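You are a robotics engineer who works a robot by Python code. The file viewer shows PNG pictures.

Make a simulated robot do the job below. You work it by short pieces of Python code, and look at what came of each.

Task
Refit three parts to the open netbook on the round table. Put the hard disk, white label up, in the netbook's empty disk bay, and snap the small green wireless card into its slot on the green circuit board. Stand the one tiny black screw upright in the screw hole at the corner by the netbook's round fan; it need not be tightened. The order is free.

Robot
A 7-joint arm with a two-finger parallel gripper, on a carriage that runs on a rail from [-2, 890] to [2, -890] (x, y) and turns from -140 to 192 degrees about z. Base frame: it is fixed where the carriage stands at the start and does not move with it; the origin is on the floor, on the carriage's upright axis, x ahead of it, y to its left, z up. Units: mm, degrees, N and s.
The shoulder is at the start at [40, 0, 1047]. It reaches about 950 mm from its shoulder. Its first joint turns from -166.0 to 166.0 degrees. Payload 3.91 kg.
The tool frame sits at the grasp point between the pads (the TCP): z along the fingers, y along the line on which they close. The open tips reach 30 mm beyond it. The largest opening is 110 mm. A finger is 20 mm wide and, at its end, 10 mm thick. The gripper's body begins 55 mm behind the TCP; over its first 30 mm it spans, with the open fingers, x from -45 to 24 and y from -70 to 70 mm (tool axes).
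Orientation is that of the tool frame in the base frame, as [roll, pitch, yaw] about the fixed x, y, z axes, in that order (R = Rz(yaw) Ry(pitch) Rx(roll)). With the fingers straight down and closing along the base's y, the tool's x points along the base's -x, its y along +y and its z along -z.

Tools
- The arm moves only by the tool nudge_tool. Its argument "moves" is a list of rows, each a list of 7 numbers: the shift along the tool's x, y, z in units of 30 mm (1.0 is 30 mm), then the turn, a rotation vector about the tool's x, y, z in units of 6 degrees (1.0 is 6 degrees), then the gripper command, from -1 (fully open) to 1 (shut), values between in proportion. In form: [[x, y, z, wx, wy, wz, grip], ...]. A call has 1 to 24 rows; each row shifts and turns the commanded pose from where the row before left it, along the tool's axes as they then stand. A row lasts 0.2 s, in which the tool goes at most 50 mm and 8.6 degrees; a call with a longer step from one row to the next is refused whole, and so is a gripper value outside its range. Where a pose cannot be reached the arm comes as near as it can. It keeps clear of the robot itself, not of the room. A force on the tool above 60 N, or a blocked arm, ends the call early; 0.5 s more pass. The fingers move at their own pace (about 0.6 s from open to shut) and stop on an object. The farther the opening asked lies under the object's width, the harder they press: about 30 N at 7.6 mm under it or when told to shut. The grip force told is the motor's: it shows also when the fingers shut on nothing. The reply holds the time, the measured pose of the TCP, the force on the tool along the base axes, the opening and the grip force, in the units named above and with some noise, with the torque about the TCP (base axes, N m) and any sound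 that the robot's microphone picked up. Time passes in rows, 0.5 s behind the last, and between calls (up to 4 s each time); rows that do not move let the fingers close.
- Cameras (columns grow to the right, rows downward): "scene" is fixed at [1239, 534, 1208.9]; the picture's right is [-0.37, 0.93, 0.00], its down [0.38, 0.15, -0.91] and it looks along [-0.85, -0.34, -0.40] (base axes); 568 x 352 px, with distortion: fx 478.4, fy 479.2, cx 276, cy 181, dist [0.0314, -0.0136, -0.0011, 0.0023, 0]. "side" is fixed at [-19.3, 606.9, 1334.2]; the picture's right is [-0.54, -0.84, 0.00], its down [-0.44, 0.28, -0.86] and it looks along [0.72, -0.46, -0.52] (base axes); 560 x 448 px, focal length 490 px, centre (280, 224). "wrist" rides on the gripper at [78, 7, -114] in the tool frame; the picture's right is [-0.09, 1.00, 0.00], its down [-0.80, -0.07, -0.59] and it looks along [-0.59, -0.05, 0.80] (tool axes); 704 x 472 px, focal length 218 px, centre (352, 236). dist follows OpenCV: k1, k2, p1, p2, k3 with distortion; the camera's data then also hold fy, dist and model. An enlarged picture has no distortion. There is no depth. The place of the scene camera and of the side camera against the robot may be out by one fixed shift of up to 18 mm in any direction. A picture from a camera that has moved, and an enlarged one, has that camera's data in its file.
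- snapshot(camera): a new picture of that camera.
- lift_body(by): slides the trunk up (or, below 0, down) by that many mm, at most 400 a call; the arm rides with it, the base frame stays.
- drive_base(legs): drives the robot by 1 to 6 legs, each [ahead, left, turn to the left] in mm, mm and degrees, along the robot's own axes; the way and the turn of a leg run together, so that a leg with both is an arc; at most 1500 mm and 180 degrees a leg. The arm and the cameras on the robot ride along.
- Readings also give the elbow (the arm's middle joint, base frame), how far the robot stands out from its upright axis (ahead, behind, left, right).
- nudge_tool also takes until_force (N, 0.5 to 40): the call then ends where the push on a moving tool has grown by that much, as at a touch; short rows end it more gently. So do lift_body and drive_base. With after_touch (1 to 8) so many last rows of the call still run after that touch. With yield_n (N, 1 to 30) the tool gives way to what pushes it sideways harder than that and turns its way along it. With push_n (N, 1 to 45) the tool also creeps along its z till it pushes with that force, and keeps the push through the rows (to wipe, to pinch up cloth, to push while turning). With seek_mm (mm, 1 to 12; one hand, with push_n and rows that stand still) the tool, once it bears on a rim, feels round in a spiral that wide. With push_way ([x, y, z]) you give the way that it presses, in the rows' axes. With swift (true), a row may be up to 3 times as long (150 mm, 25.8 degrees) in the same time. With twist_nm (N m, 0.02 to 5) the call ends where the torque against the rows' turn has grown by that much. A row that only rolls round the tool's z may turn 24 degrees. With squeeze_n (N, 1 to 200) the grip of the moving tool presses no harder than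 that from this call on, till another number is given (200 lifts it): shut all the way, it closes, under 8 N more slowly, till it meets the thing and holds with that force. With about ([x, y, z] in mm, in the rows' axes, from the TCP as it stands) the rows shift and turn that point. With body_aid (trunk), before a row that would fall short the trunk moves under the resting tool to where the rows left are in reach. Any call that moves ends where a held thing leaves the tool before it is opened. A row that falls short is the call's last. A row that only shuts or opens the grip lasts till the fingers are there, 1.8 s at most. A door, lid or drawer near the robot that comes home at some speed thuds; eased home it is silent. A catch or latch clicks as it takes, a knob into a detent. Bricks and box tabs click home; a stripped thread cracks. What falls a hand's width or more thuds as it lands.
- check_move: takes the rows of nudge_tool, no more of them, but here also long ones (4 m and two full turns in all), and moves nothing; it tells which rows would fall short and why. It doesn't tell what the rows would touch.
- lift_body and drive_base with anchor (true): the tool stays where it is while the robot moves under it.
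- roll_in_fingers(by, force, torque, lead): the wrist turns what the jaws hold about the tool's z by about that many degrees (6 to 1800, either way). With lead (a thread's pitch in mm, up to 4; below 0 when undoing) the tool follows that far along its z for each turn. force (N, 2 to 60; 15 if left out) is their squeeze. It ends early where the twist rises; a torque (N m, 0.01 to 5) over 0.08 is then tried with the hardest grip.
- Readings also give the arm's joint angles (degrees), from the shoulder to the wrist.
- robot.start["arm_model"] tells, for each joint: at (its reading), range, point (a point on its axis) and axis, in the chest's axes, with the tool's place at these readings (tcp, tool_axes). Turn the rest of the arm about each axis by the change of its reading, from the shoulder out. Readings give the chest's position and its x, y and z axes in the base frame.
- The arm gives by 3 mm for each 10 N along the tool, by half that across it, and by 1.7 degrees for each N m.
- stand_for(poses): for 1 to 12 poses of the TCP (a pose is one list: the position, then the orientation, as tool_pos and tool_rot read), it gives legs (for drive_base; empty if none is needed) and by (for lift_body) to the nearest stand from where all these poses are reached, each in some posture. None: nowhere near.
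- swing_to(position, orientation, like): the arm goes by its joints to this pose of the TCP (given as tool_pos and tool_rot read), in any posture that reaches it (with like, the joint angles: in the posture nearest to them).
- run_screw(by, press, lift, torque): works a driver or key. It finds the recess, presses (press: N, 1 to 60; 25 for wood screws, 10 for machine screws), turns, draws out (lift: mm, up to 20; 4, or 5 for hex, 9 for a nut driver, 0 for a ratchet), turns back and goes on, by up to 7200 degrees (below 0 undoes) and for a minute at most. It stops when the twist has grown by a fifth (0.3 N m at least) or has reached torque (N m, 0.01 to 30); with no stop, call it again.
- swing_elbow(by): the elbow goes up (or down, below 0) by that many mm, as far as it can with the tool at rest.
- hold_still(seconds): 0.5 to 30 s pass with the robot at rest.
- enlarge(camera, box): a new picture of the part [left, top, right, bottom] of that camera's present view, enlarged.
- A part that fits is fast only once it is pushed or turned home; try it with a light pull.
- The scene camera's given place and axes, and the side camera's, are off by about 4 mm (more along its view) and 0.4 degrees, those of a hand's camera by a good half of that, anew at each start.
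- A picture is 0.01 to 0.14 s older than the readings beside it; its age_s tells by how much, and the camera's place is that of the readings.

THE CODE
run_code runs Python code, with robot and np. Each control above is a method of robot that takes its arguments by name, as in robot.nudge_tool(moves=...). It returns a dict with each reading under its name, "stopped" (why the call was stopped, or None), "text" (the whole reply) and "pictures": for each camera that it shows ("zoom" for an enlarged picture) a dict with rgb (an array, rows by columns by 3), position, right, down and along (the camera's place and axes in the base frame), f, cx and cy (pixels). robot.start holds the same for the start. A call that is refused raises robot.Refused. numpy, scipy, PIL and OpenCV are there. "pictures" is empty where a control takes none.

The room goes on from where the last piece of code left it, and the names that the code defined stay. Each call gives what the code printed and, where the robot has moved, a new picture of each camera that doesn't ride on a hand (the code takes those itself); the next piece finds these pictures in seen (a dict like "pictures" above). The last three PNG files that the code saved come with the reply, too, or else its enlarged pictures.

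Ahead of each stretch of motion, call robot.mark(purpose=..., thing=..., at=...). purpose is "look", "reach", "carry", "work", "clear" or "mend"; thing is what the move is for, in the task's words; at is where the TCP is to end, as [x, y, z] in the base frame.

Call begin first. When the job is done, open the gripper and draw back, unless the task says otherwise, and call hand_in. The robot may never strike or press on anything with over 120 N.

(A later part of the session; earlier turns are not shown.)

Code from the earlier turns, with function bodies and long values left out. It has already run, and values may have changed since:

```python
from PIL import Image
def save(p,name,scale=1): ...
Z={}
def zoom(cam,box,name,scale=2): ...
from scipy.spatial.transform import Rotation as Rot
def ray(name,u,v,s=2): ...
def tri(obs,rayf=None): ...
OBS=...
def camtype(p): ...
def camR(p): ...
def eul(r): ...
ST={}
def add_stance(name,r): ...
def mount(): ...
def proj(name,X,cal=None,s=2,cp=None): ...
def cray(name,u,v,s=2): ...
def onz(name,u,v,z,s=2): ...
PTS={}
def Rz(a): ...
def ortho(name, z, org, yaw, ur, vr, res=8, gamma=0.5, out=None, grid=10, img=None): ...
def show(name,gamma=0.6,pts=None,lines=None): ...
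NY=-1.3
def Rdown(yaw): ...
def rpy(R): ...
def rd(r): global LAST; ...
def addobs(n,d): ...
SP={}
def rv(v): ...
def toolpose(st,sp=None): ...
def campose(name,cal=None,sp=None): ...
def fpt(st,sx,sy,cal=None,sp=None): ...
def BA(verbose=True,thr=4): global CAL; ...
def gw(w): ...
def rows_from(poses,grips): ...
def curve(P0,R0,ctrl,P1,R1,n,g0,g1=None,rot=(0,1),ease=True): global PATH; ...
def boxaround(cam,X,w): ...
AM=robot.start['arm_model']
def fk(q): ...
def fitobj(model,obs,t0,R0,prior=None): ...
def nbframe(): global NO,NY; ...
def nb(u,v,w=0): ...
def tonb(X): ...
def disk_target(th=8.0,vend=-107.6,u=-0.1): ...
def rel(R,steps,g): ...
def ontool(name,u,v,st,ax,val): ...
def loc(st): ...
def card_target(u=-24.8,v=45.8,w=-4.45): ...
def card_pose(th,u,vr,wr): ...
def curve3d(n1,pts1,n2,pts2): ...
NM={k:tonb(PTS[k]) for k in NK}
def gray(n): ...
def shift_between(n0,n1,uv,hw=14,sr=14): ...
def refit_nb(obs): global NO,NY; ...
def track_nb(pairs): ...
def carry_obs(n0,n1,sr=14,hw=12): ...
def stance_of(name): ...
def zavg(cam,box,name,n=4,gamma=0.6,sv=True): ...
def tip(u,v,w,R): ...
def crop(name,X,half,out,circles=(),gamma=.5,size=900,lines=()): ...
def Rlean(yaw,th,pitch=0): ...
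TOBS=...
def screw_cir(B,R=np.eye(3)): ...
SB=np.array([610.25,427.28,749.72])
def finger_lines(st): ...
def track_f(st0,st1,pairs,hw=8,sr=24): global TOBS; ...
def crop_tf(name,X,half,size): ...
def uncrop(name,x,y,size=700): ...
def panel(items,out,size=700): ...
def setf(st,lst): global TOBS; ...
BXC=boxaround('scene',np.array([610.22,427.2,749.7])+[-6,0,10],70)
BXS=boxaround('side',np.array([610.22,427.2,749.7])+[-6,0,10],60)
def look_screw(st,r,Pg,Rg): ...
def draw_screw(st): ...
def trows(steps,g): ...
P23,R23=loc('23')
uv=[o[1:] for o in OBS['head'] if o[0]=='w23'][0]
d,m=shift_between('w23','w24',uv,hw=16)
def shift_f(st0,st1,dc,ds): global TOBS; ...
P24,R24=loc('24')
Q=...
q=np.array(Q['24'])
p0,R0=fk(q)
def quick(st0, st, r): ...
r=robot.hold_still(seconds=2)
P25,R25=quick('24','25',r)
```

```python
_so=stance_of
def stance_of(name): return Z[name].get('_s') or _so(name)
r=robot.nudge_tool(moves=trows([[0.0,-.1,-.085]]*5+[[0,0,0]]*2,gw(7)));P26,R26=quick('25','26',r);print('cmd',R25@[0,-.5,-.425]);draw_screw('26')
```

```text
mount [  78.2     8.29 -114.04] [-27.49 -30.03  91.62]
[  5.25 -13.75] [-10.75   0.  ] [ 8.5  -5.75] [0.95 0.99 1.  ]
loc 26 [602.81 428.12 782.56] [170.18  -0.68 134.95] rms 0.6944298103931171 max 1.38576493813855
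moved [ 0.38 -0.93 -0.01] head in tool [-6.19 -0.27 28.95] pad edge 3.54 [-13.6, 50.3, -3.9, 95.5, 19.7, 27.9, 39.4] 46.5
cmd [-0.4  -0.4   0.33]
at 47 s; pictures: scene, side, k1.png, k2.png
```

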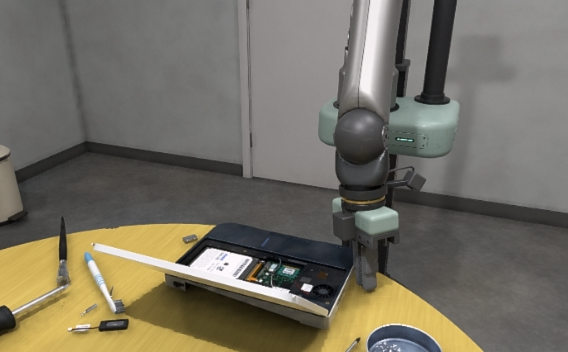

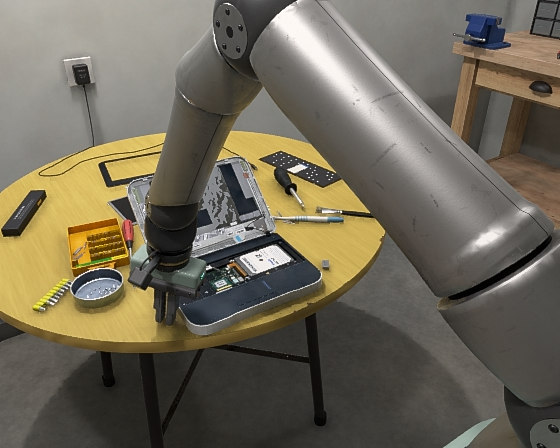

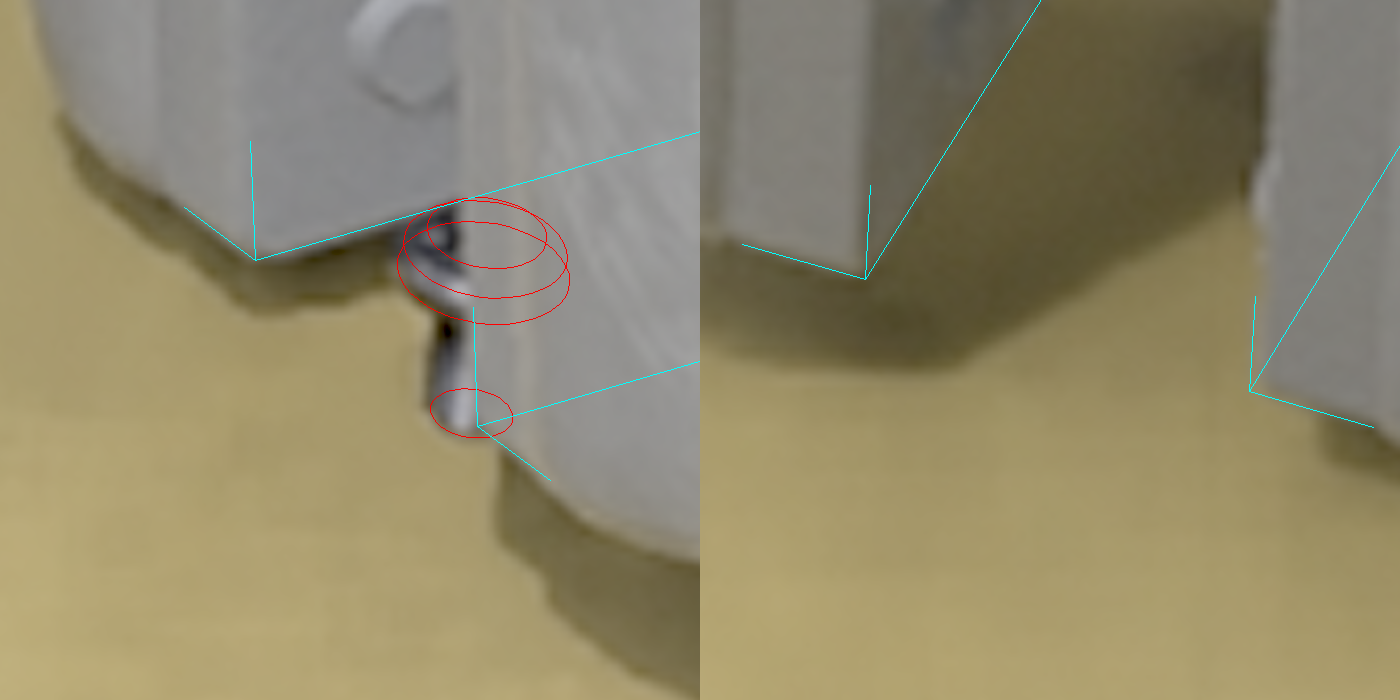

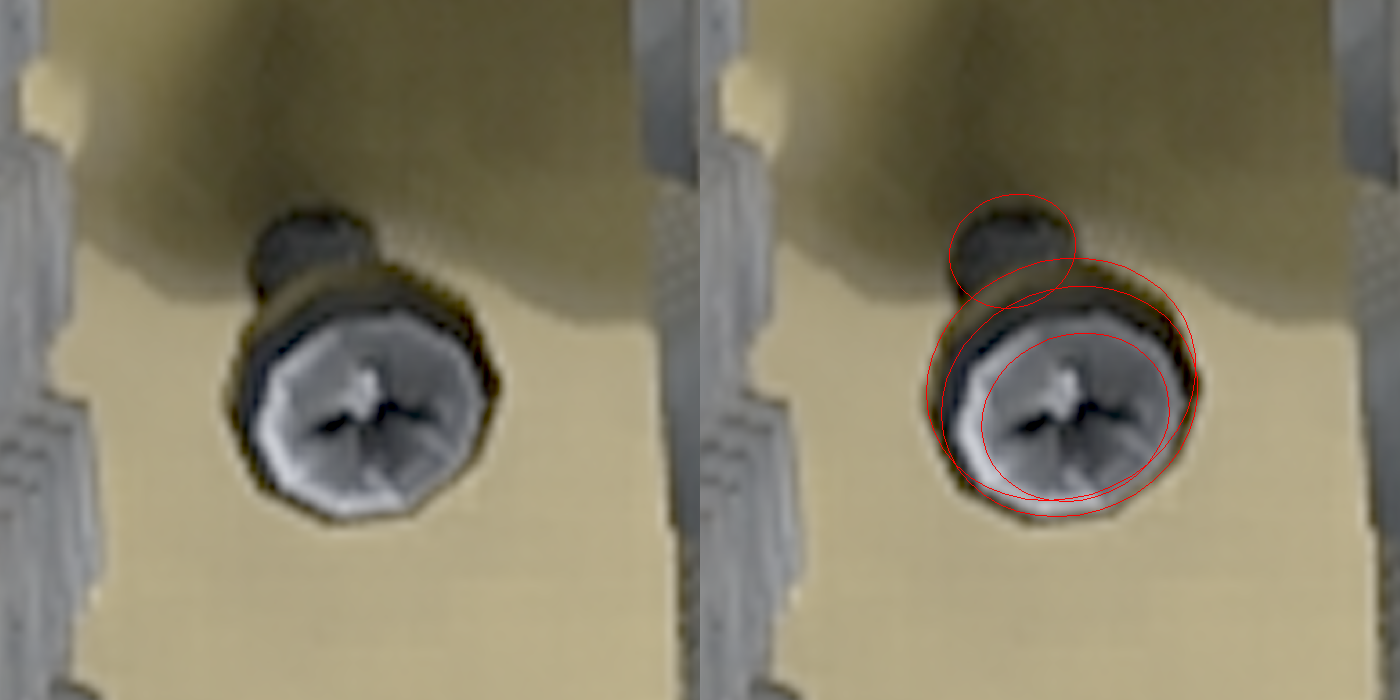

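```python
import itertools
Q['25']=[-13.7,50.2,-3.9,95.6,19.7,27.8,39.5];Q['26']=[-13.6,50.3,-3.9,95.5,19.7,27.9,39.4]
Q['2']=[23.1,66.7,1.4,54.4,-1.7,59.0,-28.3];Q['3']=[20.8,67.9,1.6,55.0,-1.6,57.5,-26.5];Q['5']=[23.2,56.7,23.5,78.2,-15.1,50.0,-88.5];Q['6']=[22.7,58.3,23.0,77.6,-15.5,49.0,-88.3];Q['7']=[22.8,58.3,23.0,77.6,-15.5,48.8,-88.4]
def jac(q,pt=np.zeros(3)):
    p0,R0=fk(q);J=np.zeros((6,7))
    for i in range(7):
        e=np.zeros(7);e[i]=.01;p,R=fk(np.array(q)+e);J[:3,i]=(p+R@pt-p0-R0@pt)/.01;J[3:,i]=Rot.from_matrix(R@R0.T).as_rotvec(degrees=True)/.01
    return J
ks=['2','3','5','8','9','11','15','17','18','19','21','22','23','25','26']
D={}
for k in ks:
    q=np.array(Q[k]);p,R=fk(q);P,Rr=toolpose(k);D[k]=(q,P-p,jac(q)[:3])
at=np.array(AM['at'])
out=[]
for step in list(np.degrees([0.001,0.0015,0.002]))+[360/4096,360/8192,0.1]+list(np.linspace(.07,.12,26)+.00037):
    off=np.mean([D[k][1] for k in ks],0)
    for it in range(3):
        E=[]
        for k in ks:
            q,e,J=D[k];c=[[n*step-a for n in range(int(np.floor((a-.062)/step)),int(np.ceil((a+.062)/step))+1) if abs(n*step-a)<=.066] or [0] for a in q]
            dq=np.array(list(itertools.product(*c)));ee=e-dq@J.T;E.append(ee[np.argmin(np.linalg.norm(ee-off,axis=1))])
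        off=np.mean(E,0)
    out.append((np.sqrt(np.mean((E-off)**2)),step,np.sqrt(np.mean((at/step-np.round(at/step))**2))))
for o in out: print('%.3f step %.4f start %.2f'%o)
```

```text
0.136 step 0.0573 start 0.26
0.277 step 0.0859 start 0.28
0.507 step 0.1146 start 0.32
0.249 step 0.0879 start 0.20
0.085 step 0.0439 start 0.20
0.343 step 0.1000 start 0.21
0.179 step 0.0704 start 0.32
0.193 step 0.0724 start 0.35
0.169 step 0.0744 start 0.40
0.171 step 0.0764 start 0.31
0.190 step 0.0784 start 0.29
0.195 step 0.0804 start 0.24
0.217 step 0.0824 start 0.27
0.265 step 0.0844 start 0.24
0.220 step 0.0864 start 0.21
0.307 step 0.0884 start 0.31
0.280 step 0.0904 start 0.28
0.264 step 0.0924 start 0.34
0.287 step 0.0944 start 0.30
0.227 step 0.0964 start 0.35
0.402 step 0.0984 start 0.33
0.338 step 0.1004 start 0.32
0.343 step 0.1024 start 0.38
0.281 step 0.1044 start 0.35
0.339 step 0.1064 start 0.32
0.383 step 0.1084 start 0.21
0.377 step 0.1104 start 0.35
0.341 step 0.1124 start 0.28
0.445 step 0.1144 start 0.32
0.401 step 0.1164 start 0.32
0.440 step 0.1184 start 0.27
0.407 step 0.1204 start 0.28
at 47 s; pictures: none, as the robot has not moved
```

```python
r=robot.lift_body(by=0.5);print(r['text']);P27,R27=quick('26','27',r);draw_screw('27')
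```

```text
clock: 47.0
tool_pos: [602.5, 427.4, 782.4]
tool_rot: [170.2, -0.6, 135.0]
wrist_force: [0.7, 0.3, 0.3]
wrist_torque: [0.01, 0.02, 0.01]
grip_width: 8.1
grasp_force: 0.1
joint angles: [-13.6, 50.3, -3.9, 95.5, 19.7, 27.9, 39.4]
elbow: [344.9, 371.3, 1261.5]
trunk travel left (down, up): [-492.0, 98.0]
robot x, y, heading: [2.5, 301.5, -0.2]
stands out: [653.0, 209.0, 801.0, 1400.0]
chest position: [-1.3, 299.5, 1046.9]
chest axes: [[1.0, -0.0015, 0.0], [0.0015, 1.0, 0.0], [0.0, 0.0, 1.0]]
mount [  78.2     8.29 -114.04] [-27.49 -30.03  91.62]
[-0.25 -0.25] [ 0.   -0.25] [0. 0.] [0.99 1.   1.  ]
loc 27 [602.82 428.12 782.58] [170.18  -0.68 134.95] rms 0.6841113739871341 max 1.3964776430491384
moved [0.01 0.   0.02] head in tool [-6.19 -0.28 28.97] pad edge 3.56 [-13.6, 50.3, -3.9, 95.5, 19.7, 27.9, 39.4] 47.0
at 47 s; pictures: scene, side, k1.png, k2.png
```

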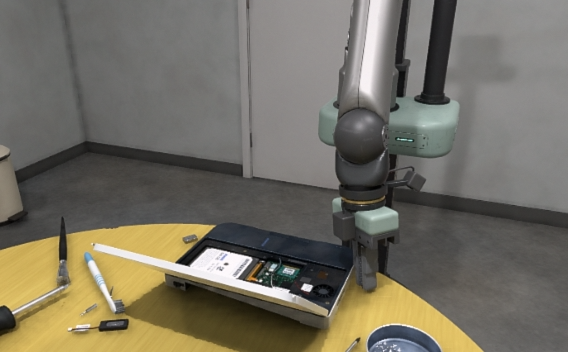

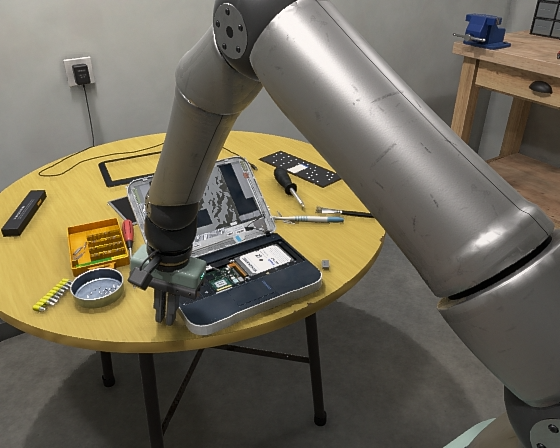

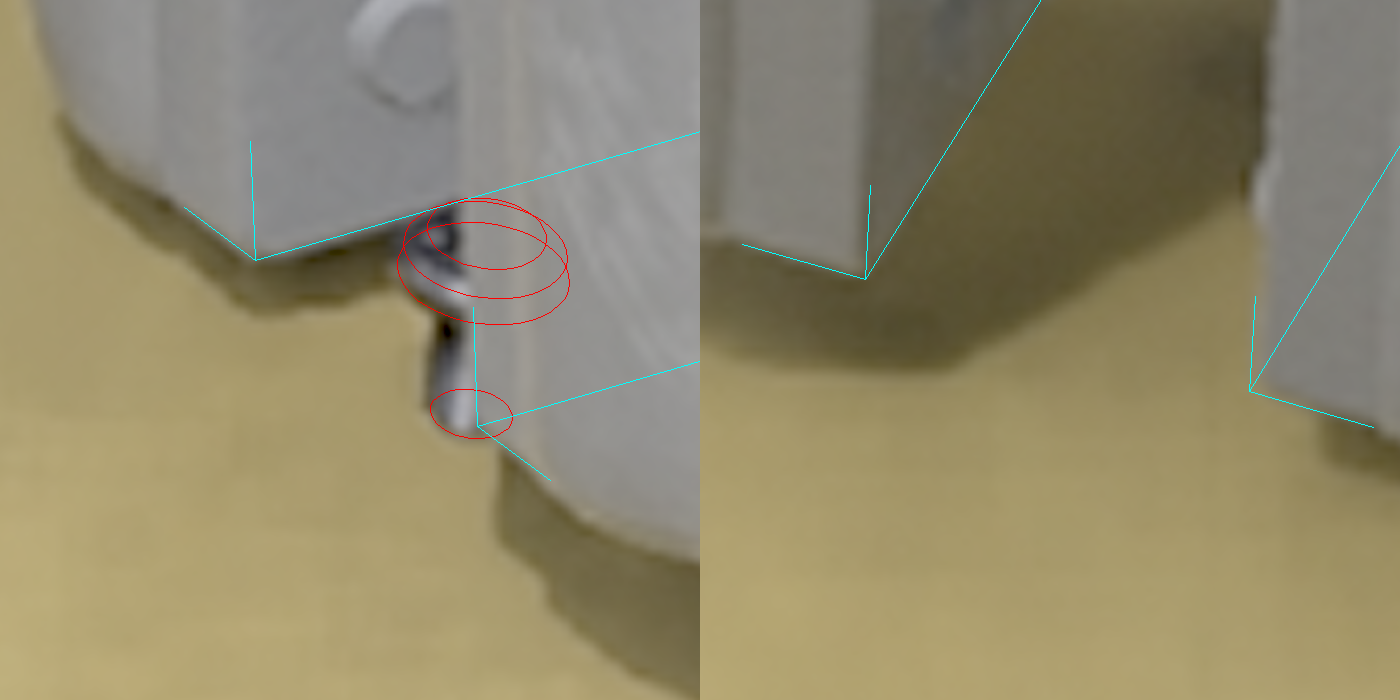

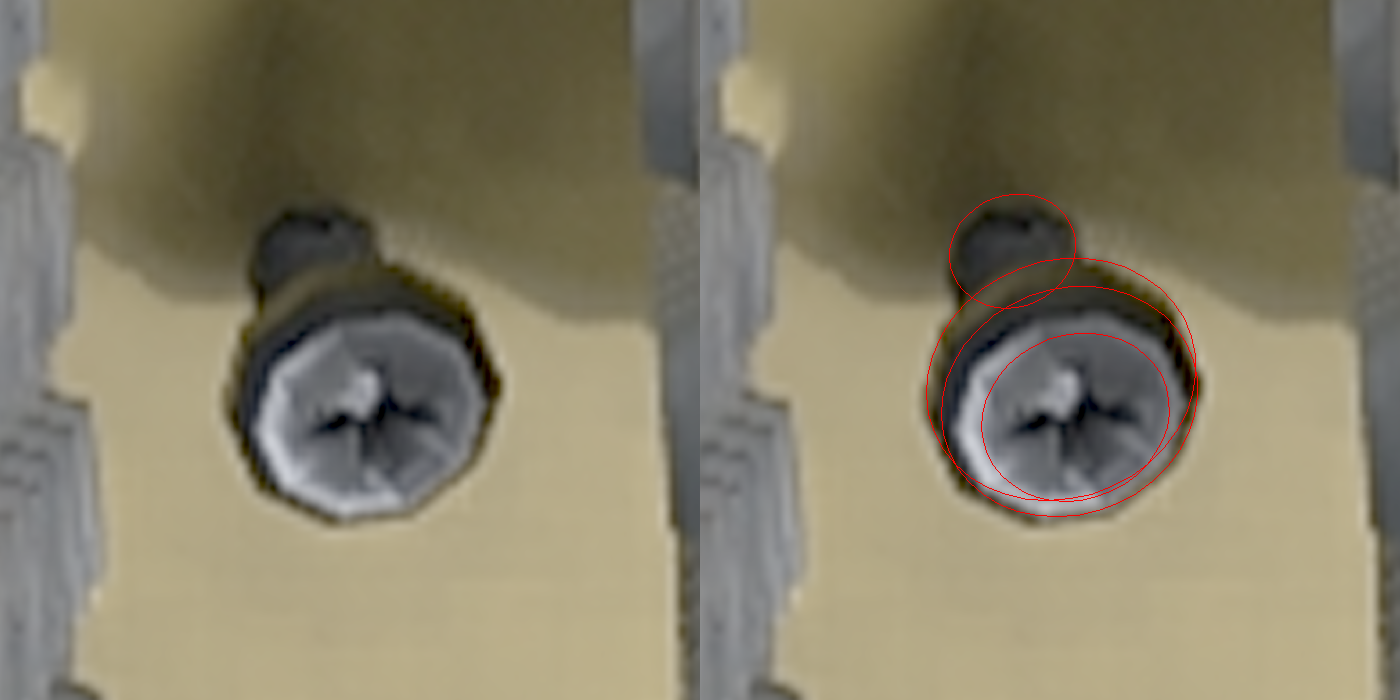

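```python
r=robot.nudge_tool(moves=trows([[0,0,0]]*4,gw(7)));P28,R28=quick('27','28',r);print(r['grip_width']);Image.new('RGB',(8,8)).save('k1.png')
```

```text
mount [  78.2     8.29 -114.04] [-27.49 -30.03  91.62]
[0. 0.] [0. 0.] [0. 0.] [1. 1. 1.]
loc 28 [602.82 428.12 782.58] [170.18  -0.68 134.95] rms 0.6841113739871341 max 1.3964776430491384
moved [0. 0. 0.] head in tool [-6.19 -0.28 28.97] pad edge 3.56 [-13.6, 50.3, -3.9, 95.5, 19.7, 27.9, 39.4] 47.9
8.1
at 48 s; pictures: scene, side, k1.png
```

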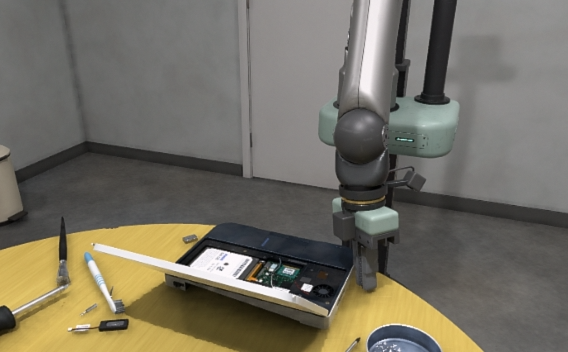

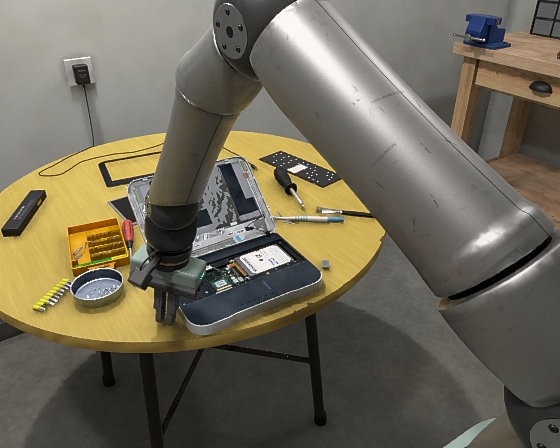

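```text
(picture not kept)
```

```python
r=robot.nudge_tool(moves=[[0,0,0,0,0,2.6/6,gw(7)]]+trows([[0,0,0]]*2,gw(7)));P29,R29=quick('28','29',r);print(r['grip_width']);draw_screw('29')
```

```text
mount [  77.81    4.9  -114.33] [-27.51 -30.11  91.53]
[  6.25 -11.  ] [-14.75  -3.  ] [  1. -15.] [0.9  0.99 1.  ]
loc 29 [603.31 427.3  782.86] [170.22  -1.29 132.67] rms 1.8642521421637466 max 4.096423092377108
moved [ 0.49 -0.82  0.28] head in tool [-5.37  0.12 29.28] pad edge 3.77 [-13.8, 50.3, -4.3, 95.4, 20.5, 28.2, 41.0] 48.6
8.1
at 49 s; pictures: scene, side, k1.png, k2.png
```

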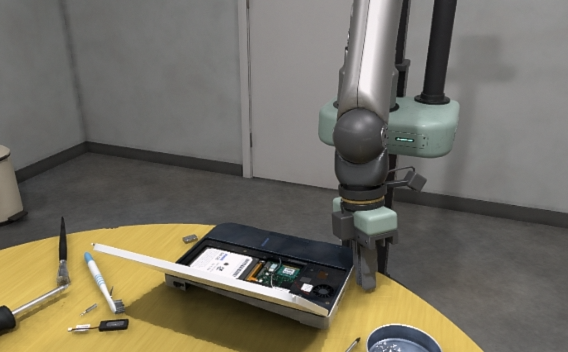

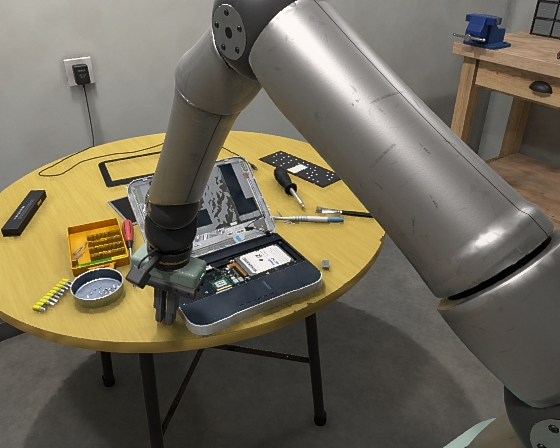

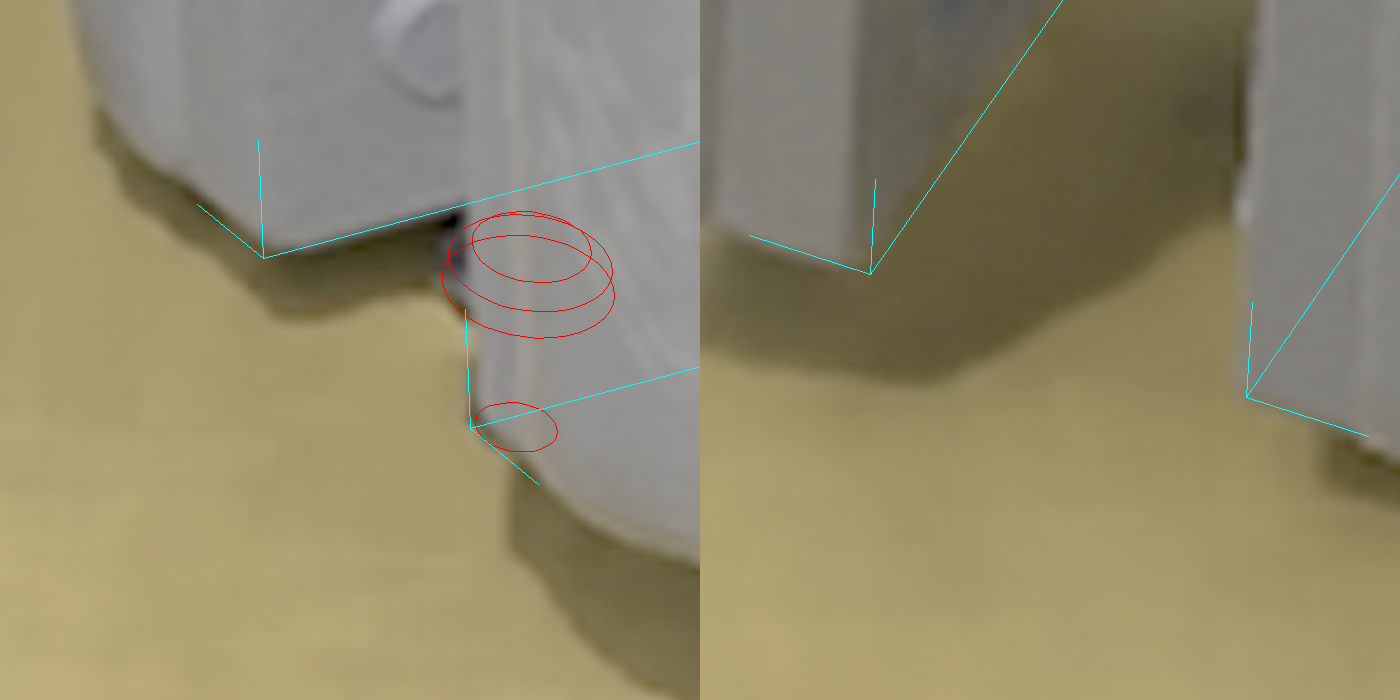

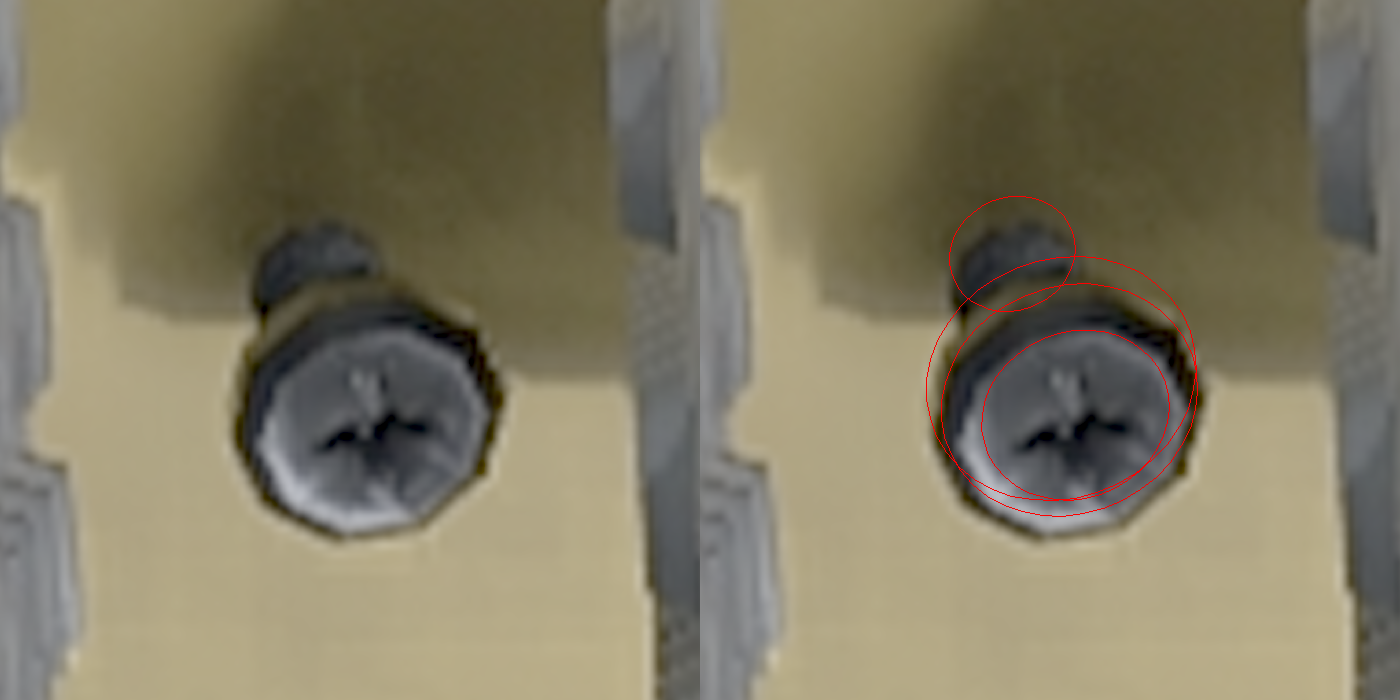

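```python
setf('29',[('c29',(-1,-1),275,261),('c29',(-1,1),480,428),('s29',(1,1),850,272),('s29',(1,-1),1232,393)])
addobs('w29',dict(head=uncrop('w29',368.5,410)))
P29,R29=loc('29');h=R29.T@(SB+[0,0,4.2]-P29);print(P29-P28,h,'upper pad edge height',(P29+R29@[h[0],1.95,30])[2]-SB[2])
print(ontool('w29',*uncrop('w29',368.5,410),'29',2,h[2]))
```

```text
loc 29 [603.14 427.58 782.94] [170.21  -1.28 132.68] rms 1.0220172262787668 max 2.942477541988593
[ 0.32 -0.54  0.36] [-5.69  0.04 29.33] upper pad edge height 3.8633981928776393
[-5.74  0.13 29.33]
at 49 s; pictures: none, as the robot has not moved
```

```python
r=robot.nudge_tool(moves=trows([[0,0,0]]*2,gw(3.0)));rd(r)
look_screw('30',r,P29,R29)
```

```text
clock: 49.6
tool_pos: [605.1, 428.7, 783.0]
tool_rot: [170.2, -1.2, 132.7]
wrist_force: [-0.9, 0.5, 0.9]
mean force: [-0.21, 0.04, 0.05]
wrist_torque: [-0.02, 0.02, -0.01]
grip_width: 3.8
grasp_force: 4.7
joint angles: [-13.7, 50.3, -4.3, 95.4, 20.5, 28.2, 41.0]
elbow: [349.1, 371.4, 1259.2]
joints allow a turn about the tool's z of: [160.0, -280.0]
trunk travel left (down, up): [-492.0, 98.0]
robot x, y, heading: [2.5, 301.5, -0.2]
stands out: [655.0, 209.0, 801.0, 1400.0]
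chest position: [-1.3, 299.5, 1046.9]
chest axes: [[1.0, -0.0015, 0.0], [0.0015, 1.0, 0.0], [0.0, 0.0, 1.0]]
mount [  77.81    4.91 -114.43] [-27.51 -30.09  91.51]
at 50 s; pictures: scene, side, k1.png, k2.png
```

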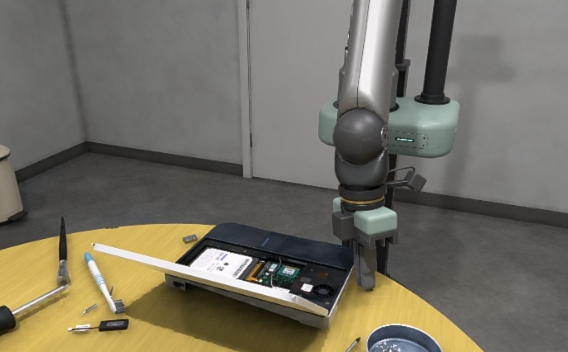

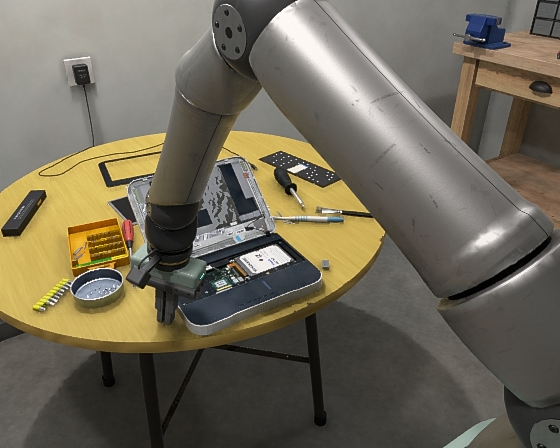

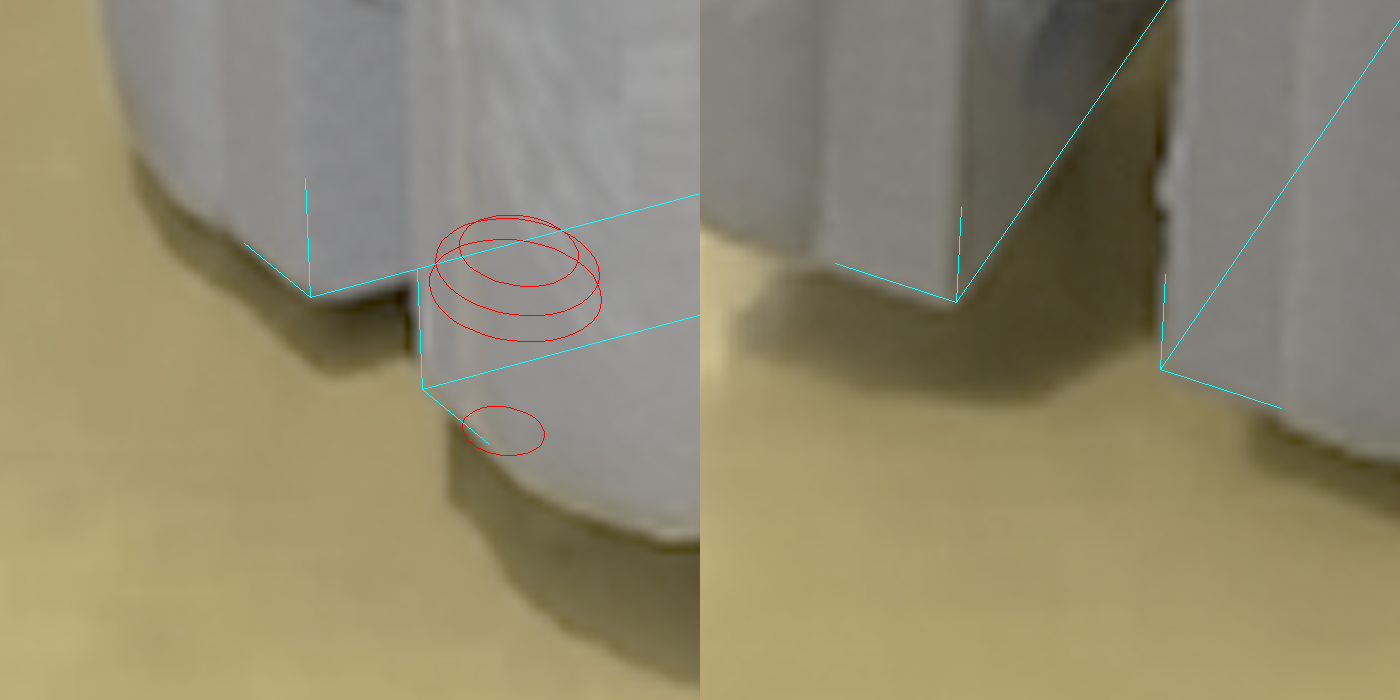

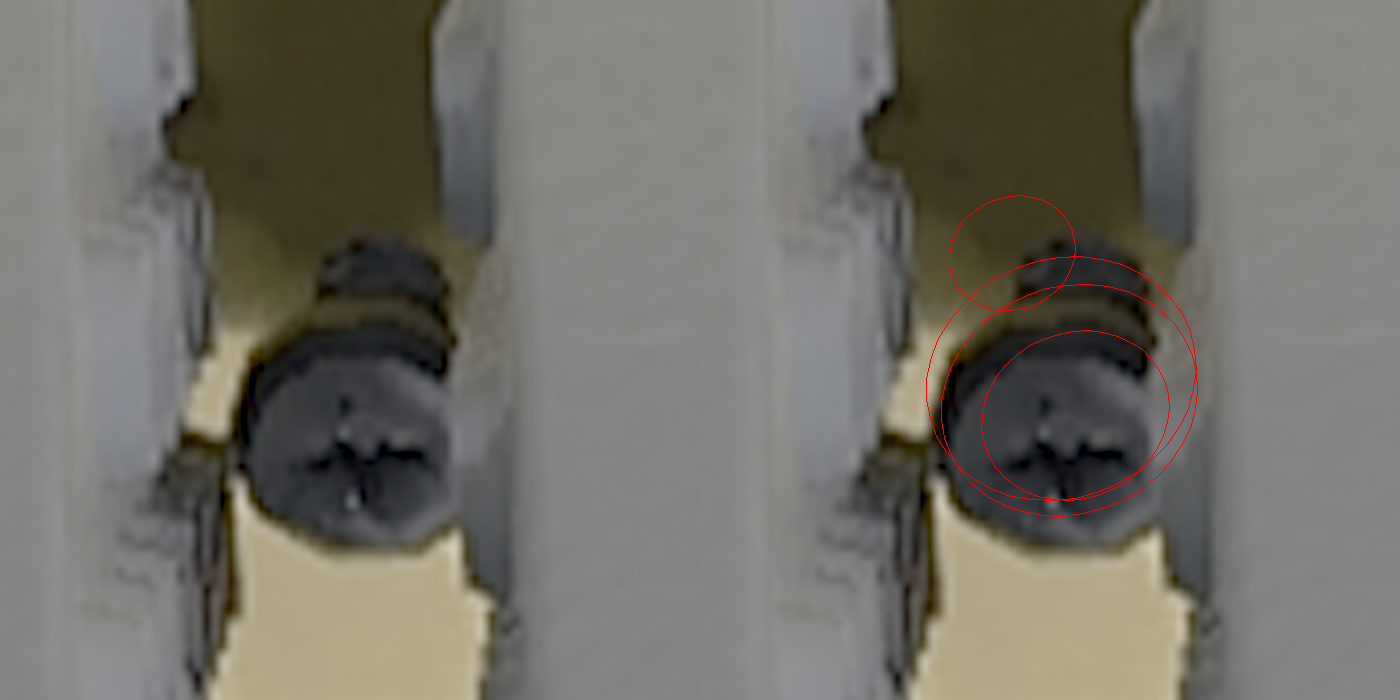

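```python
SP['30']=np.r_[P29-ST['30']['pos'],Rot.from_matrix(R29@ST['30']['R'].T).as_rotvec(degrees=True)]
ET=np.array([-5.85,0.2,33.5])
HOLE=nb(*NM['hole']);RI=Rlean(NY,12.5,1.3)
PT=HOLE-[0,0,.5]-RI@ET;PRE=PT+[0,0,4.0]
rows=curve(P29,R29,[P29+[0,4,85],PRE+[0,0,55]],PRE,RI,15,gw(3.0),rot=(0.2,0.88))
for P,R in zip(*PATH):
    c=np.array([tonb(P+R@[x,y,z]) for x in(-10,10) for y,z in((-13,30),(13,30),(-13,4),(-17,4))]);lo=c[c[:,2]<7]
    print(P,'lowest',round(c[:,2].min(),1),'min v',round(c[:,1].min(),1),round(lo[:,1].min(),1) if len(lo) else None)
ck=robot.check_move(moves=rows)['text'];print(ck)
BHC=boxaround('scene',HOLE+[-5,-5,12],80);BHS=boxaround('side',HOLE+[-20,-10,8],66)
def look_hole(st,r,n=5):
    add_stance(st,r)
    zavg('wrist',[297,165,414,243],'w'+st,n=n,sv=False);zavg('wrist',[170,30,450,218],'wn'+st,n=3,sv=False);zavg('scene',BHC,'c'+st,n=n,sv=False);zavg('side',BHS,'s'+st,n=n,sv=False)
if 'every row' in ck:
    robot.mark(purpose='carry',thing='tiny black screw',at=[float(a) for a in PT])
    r=robot.nudge_tool(moves=rows+trows([[0,0,0]],gw(3.0)));rd(r);CMDP=PRE.copy()
    look_hole('31',r);show('c31',.5);show('s31',.5);show('wn31',.5)
```

```text
max step 14.240897817780255 6.254333231944429
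[603.14 427.58 782.94] lowest -17.3 min v 143.9 150.1
[603.2  427.74 787.03] lowest -13.2 min v 144.0 150.2
[603.61 427.82 793.82] lowest -6.4 min v 144.1 150.3
[604.82 427.56 802.83] lowest 2.6 min v 143.9 150.1
[607.46 426.55 813.41] lowest 13.2 min v 143.0 None
[612.3  424.34 824.62] lowest 24.3 min v 140.5 None
[619.94 420.5  834.97] lowest 34.6 min v 136.7 None
[630.34 415.   842.63] lowest 42.2 min v 131.4 None
[642.45 408.41 846.2 ] lowest 45.8 min v 125.3 None
[654.7  401.61 845.34] lowest 44.9 min v 119.2 None
[665.62 395.47 840.55] lowest 40.0 min v 114.0 None
[674.08 390.67 832.88] lowest 32.4 min v 110.1 None
[679.53 387.56 823.93] lowest 23.4 min v 107.9 None
[682.27 385.98 815.42] lowest 14.9 min v 106.4 None
[683.23 385.43 808.71] lowest 8.2 min v 105.8 None
[683.38 385.34 804.62] lowest 4.1 min v 105.8 115.3
every row is in reach
clock: 53.0
tool_pos: [681.9, 385.7, 804.7]
tool_rot: [167.2, -1.5, 178.9]
wrist_force: [0.1, 0.8, 0.2]
wrist_torque: [-0.01, 0.02, -0.03]
grip_width: 3.8
grasp_force: 4.9
joint angles: [0.4, 60.1, 7.2, 69.7, 8.3, 51.3, -0.8]
elbow: [389.0, 304.6, 1205.0]
joints allow a turn about the tool's z of: [200.0, -200.0]
trunk travel left (down, up): [-492.0, 98.0]
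robot x, y, heading: [2.5, 301.5, -0.2]
stands out: [735.0, 209.0, 801.0, 1400.0]
chest position: [-1.4, 299.5, 1046.9]
chest axes: [[1.0, -0.0015, 0.0001], [0.0015, 1.0, 0.0], [-0.0001, 0.0, 1.0]]
mount [  77.84    8.15 -112.8 ] [-27.48 -30.23  91.6 ]
at 53 s; pictures: scene, side, c31.png, s31.png, wn31.png
```

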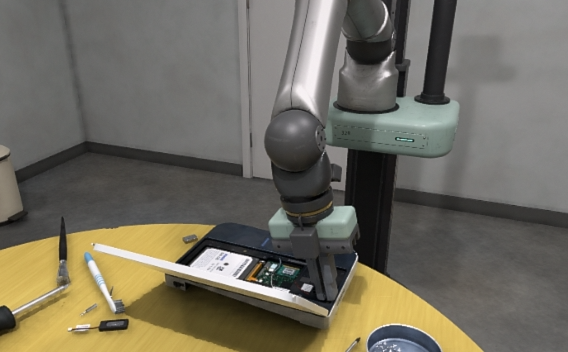

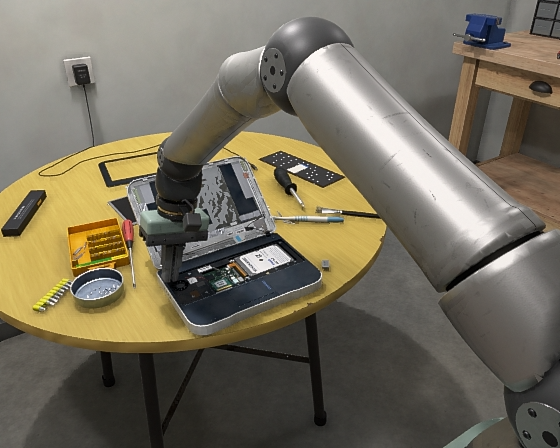

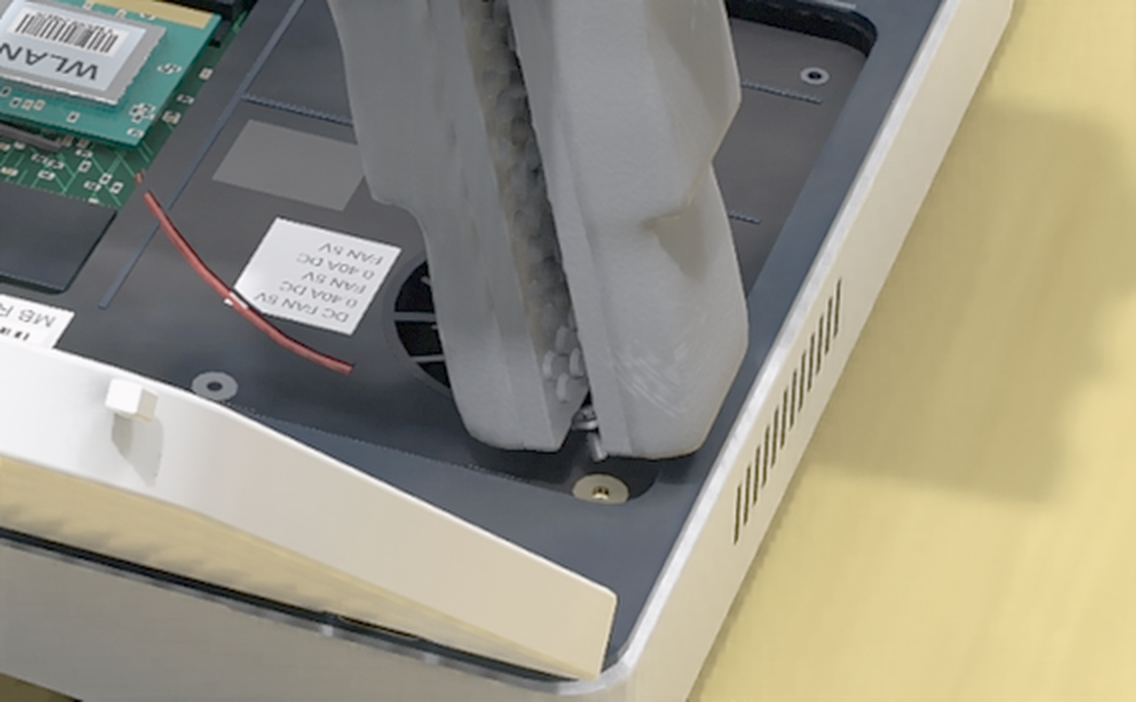

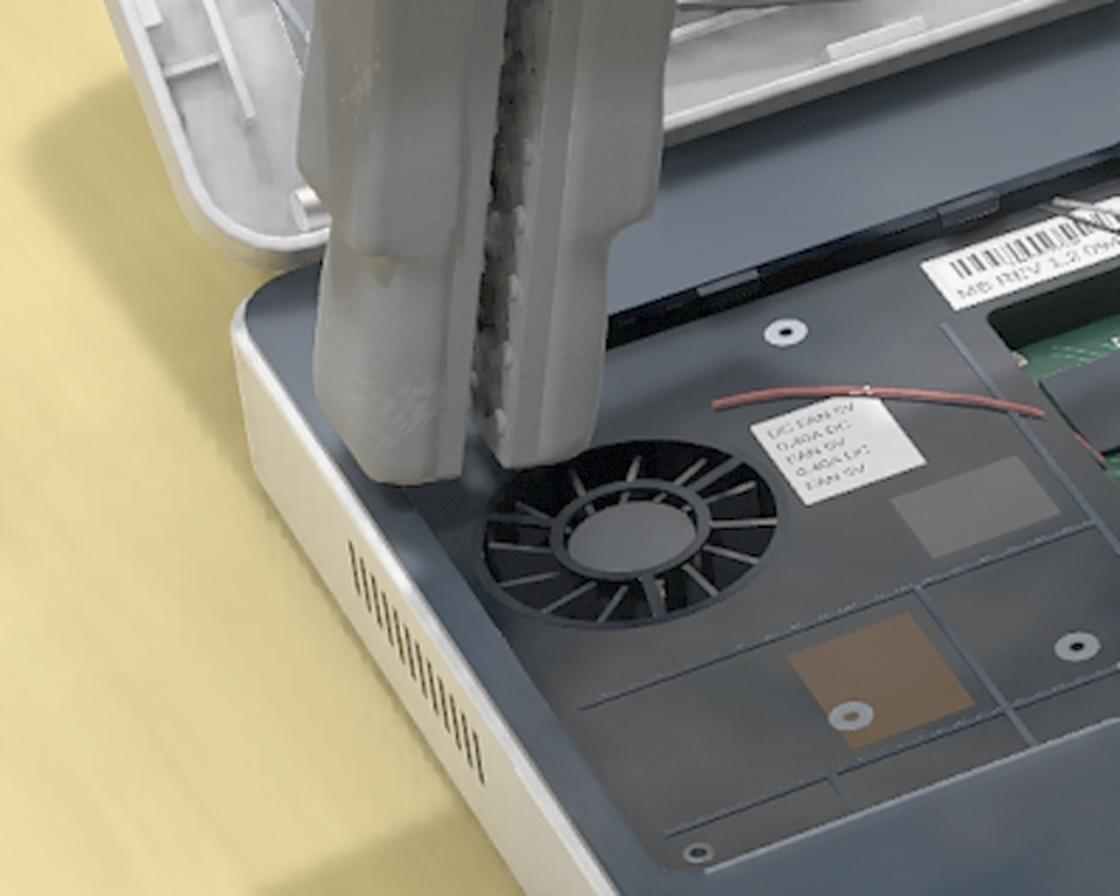

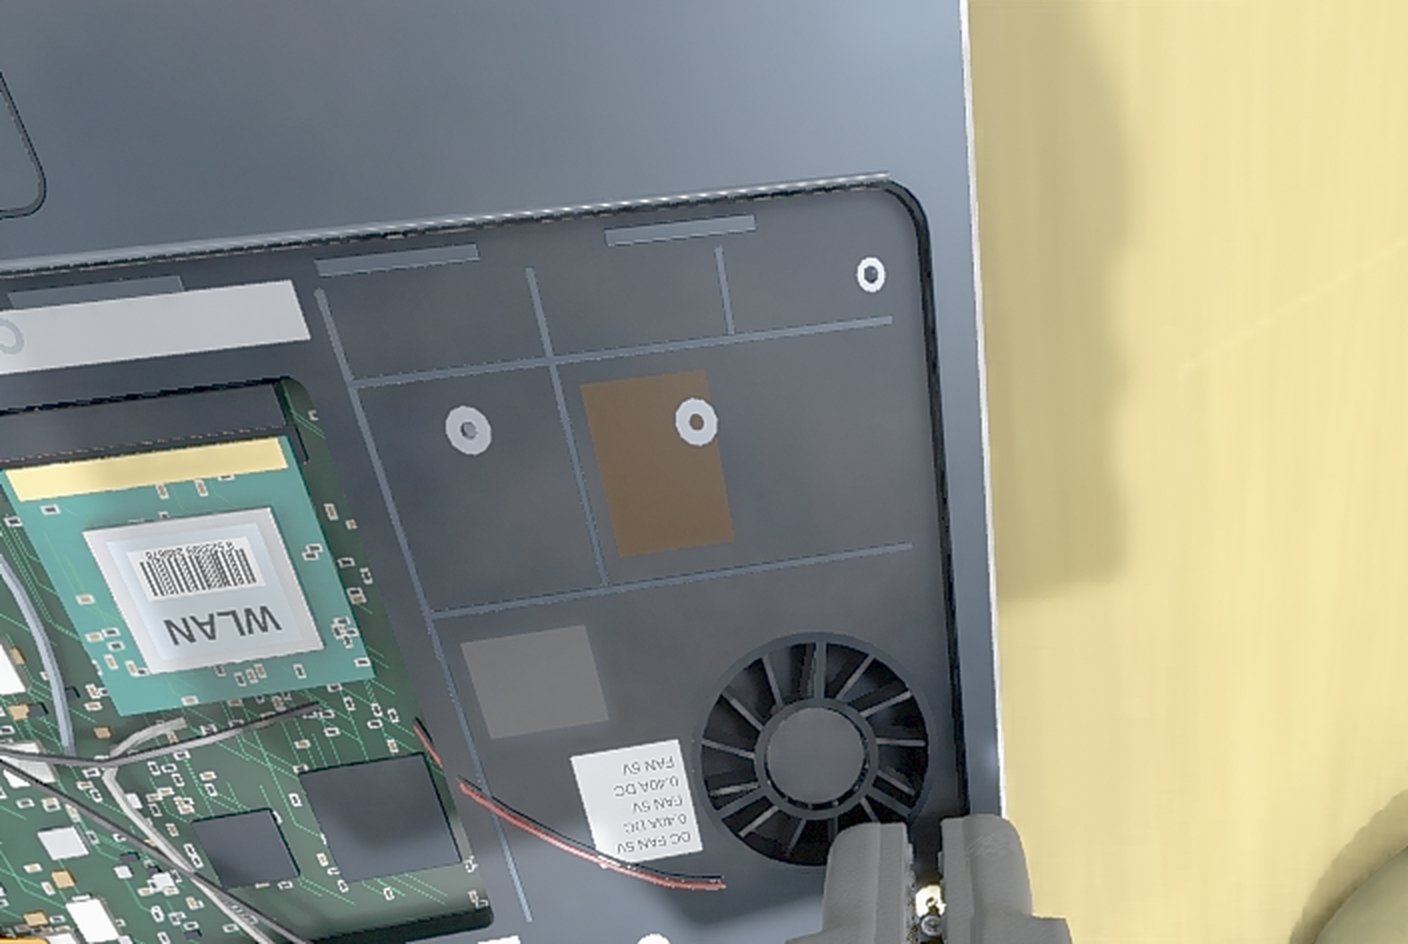

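```python
for n,d in {'c31':dict(I=(214,386),L=(815,75.5),hole=(601,491)),'s31':dict(I=(786,332),K=(1077,646.5),J=(850.5,716),L=(698,852.5))}.items():
    for k,uv in d.items(): print(n,k,proj(n,PTS[k])-uv)
addobs('wn31',dict(K=(468.5,430),J=(696.5,421.5),L=(871,274)))
TOBS+=[('c31','31',(-1,-1),557,452),('c31','31',(-1,1),607,454),('s31','31',(1,1),461,475),('s31','31',(1,-1),504,469)]
P31,R31=loc('31');print('end',tonb(P31+R31@ET)-NM['hole'])
RSC=np.diag([1.,-1,-1])
def draw_hole(st):
    P,R=toolpose(st);cir=screw_cir(P+R@ET,R@RSC)[:3]+[(PTS['hole'],1.05),(PTS['hole'],2.8)]
    panel([('c'+st,PTS['hole']+[0,0,3],7,[],[]),('c'+st,PTS['hole']+[0,0,3],7,cir,finger_lines(st))],'k1.png')
    panel([('w'+st,P+R@ET,5,[],[]),('w'+st,P+R@ET,5,cir,[])],'k2.png')
draw_hole('31')
```

```text
c31 I [-0.06  0.24]
c31 L [-0.92 -0.35]
c31 hole [-0.6   0.89]
s31 I [ 0.34 -0.58]
s31 K [ 0.95 -0.43]
s31 J [ 1.31 -0.45]
s31 L [ 0.34 -0.29]
loc 31 [682.47 384.91 804.35] [167.3   -1.51 178.86] rms 0.7518821402722083 max 2.4210436222753224
end [-1.01 -0.36  3.23]
at 53 s; pictures: k1.png, k2.png
```

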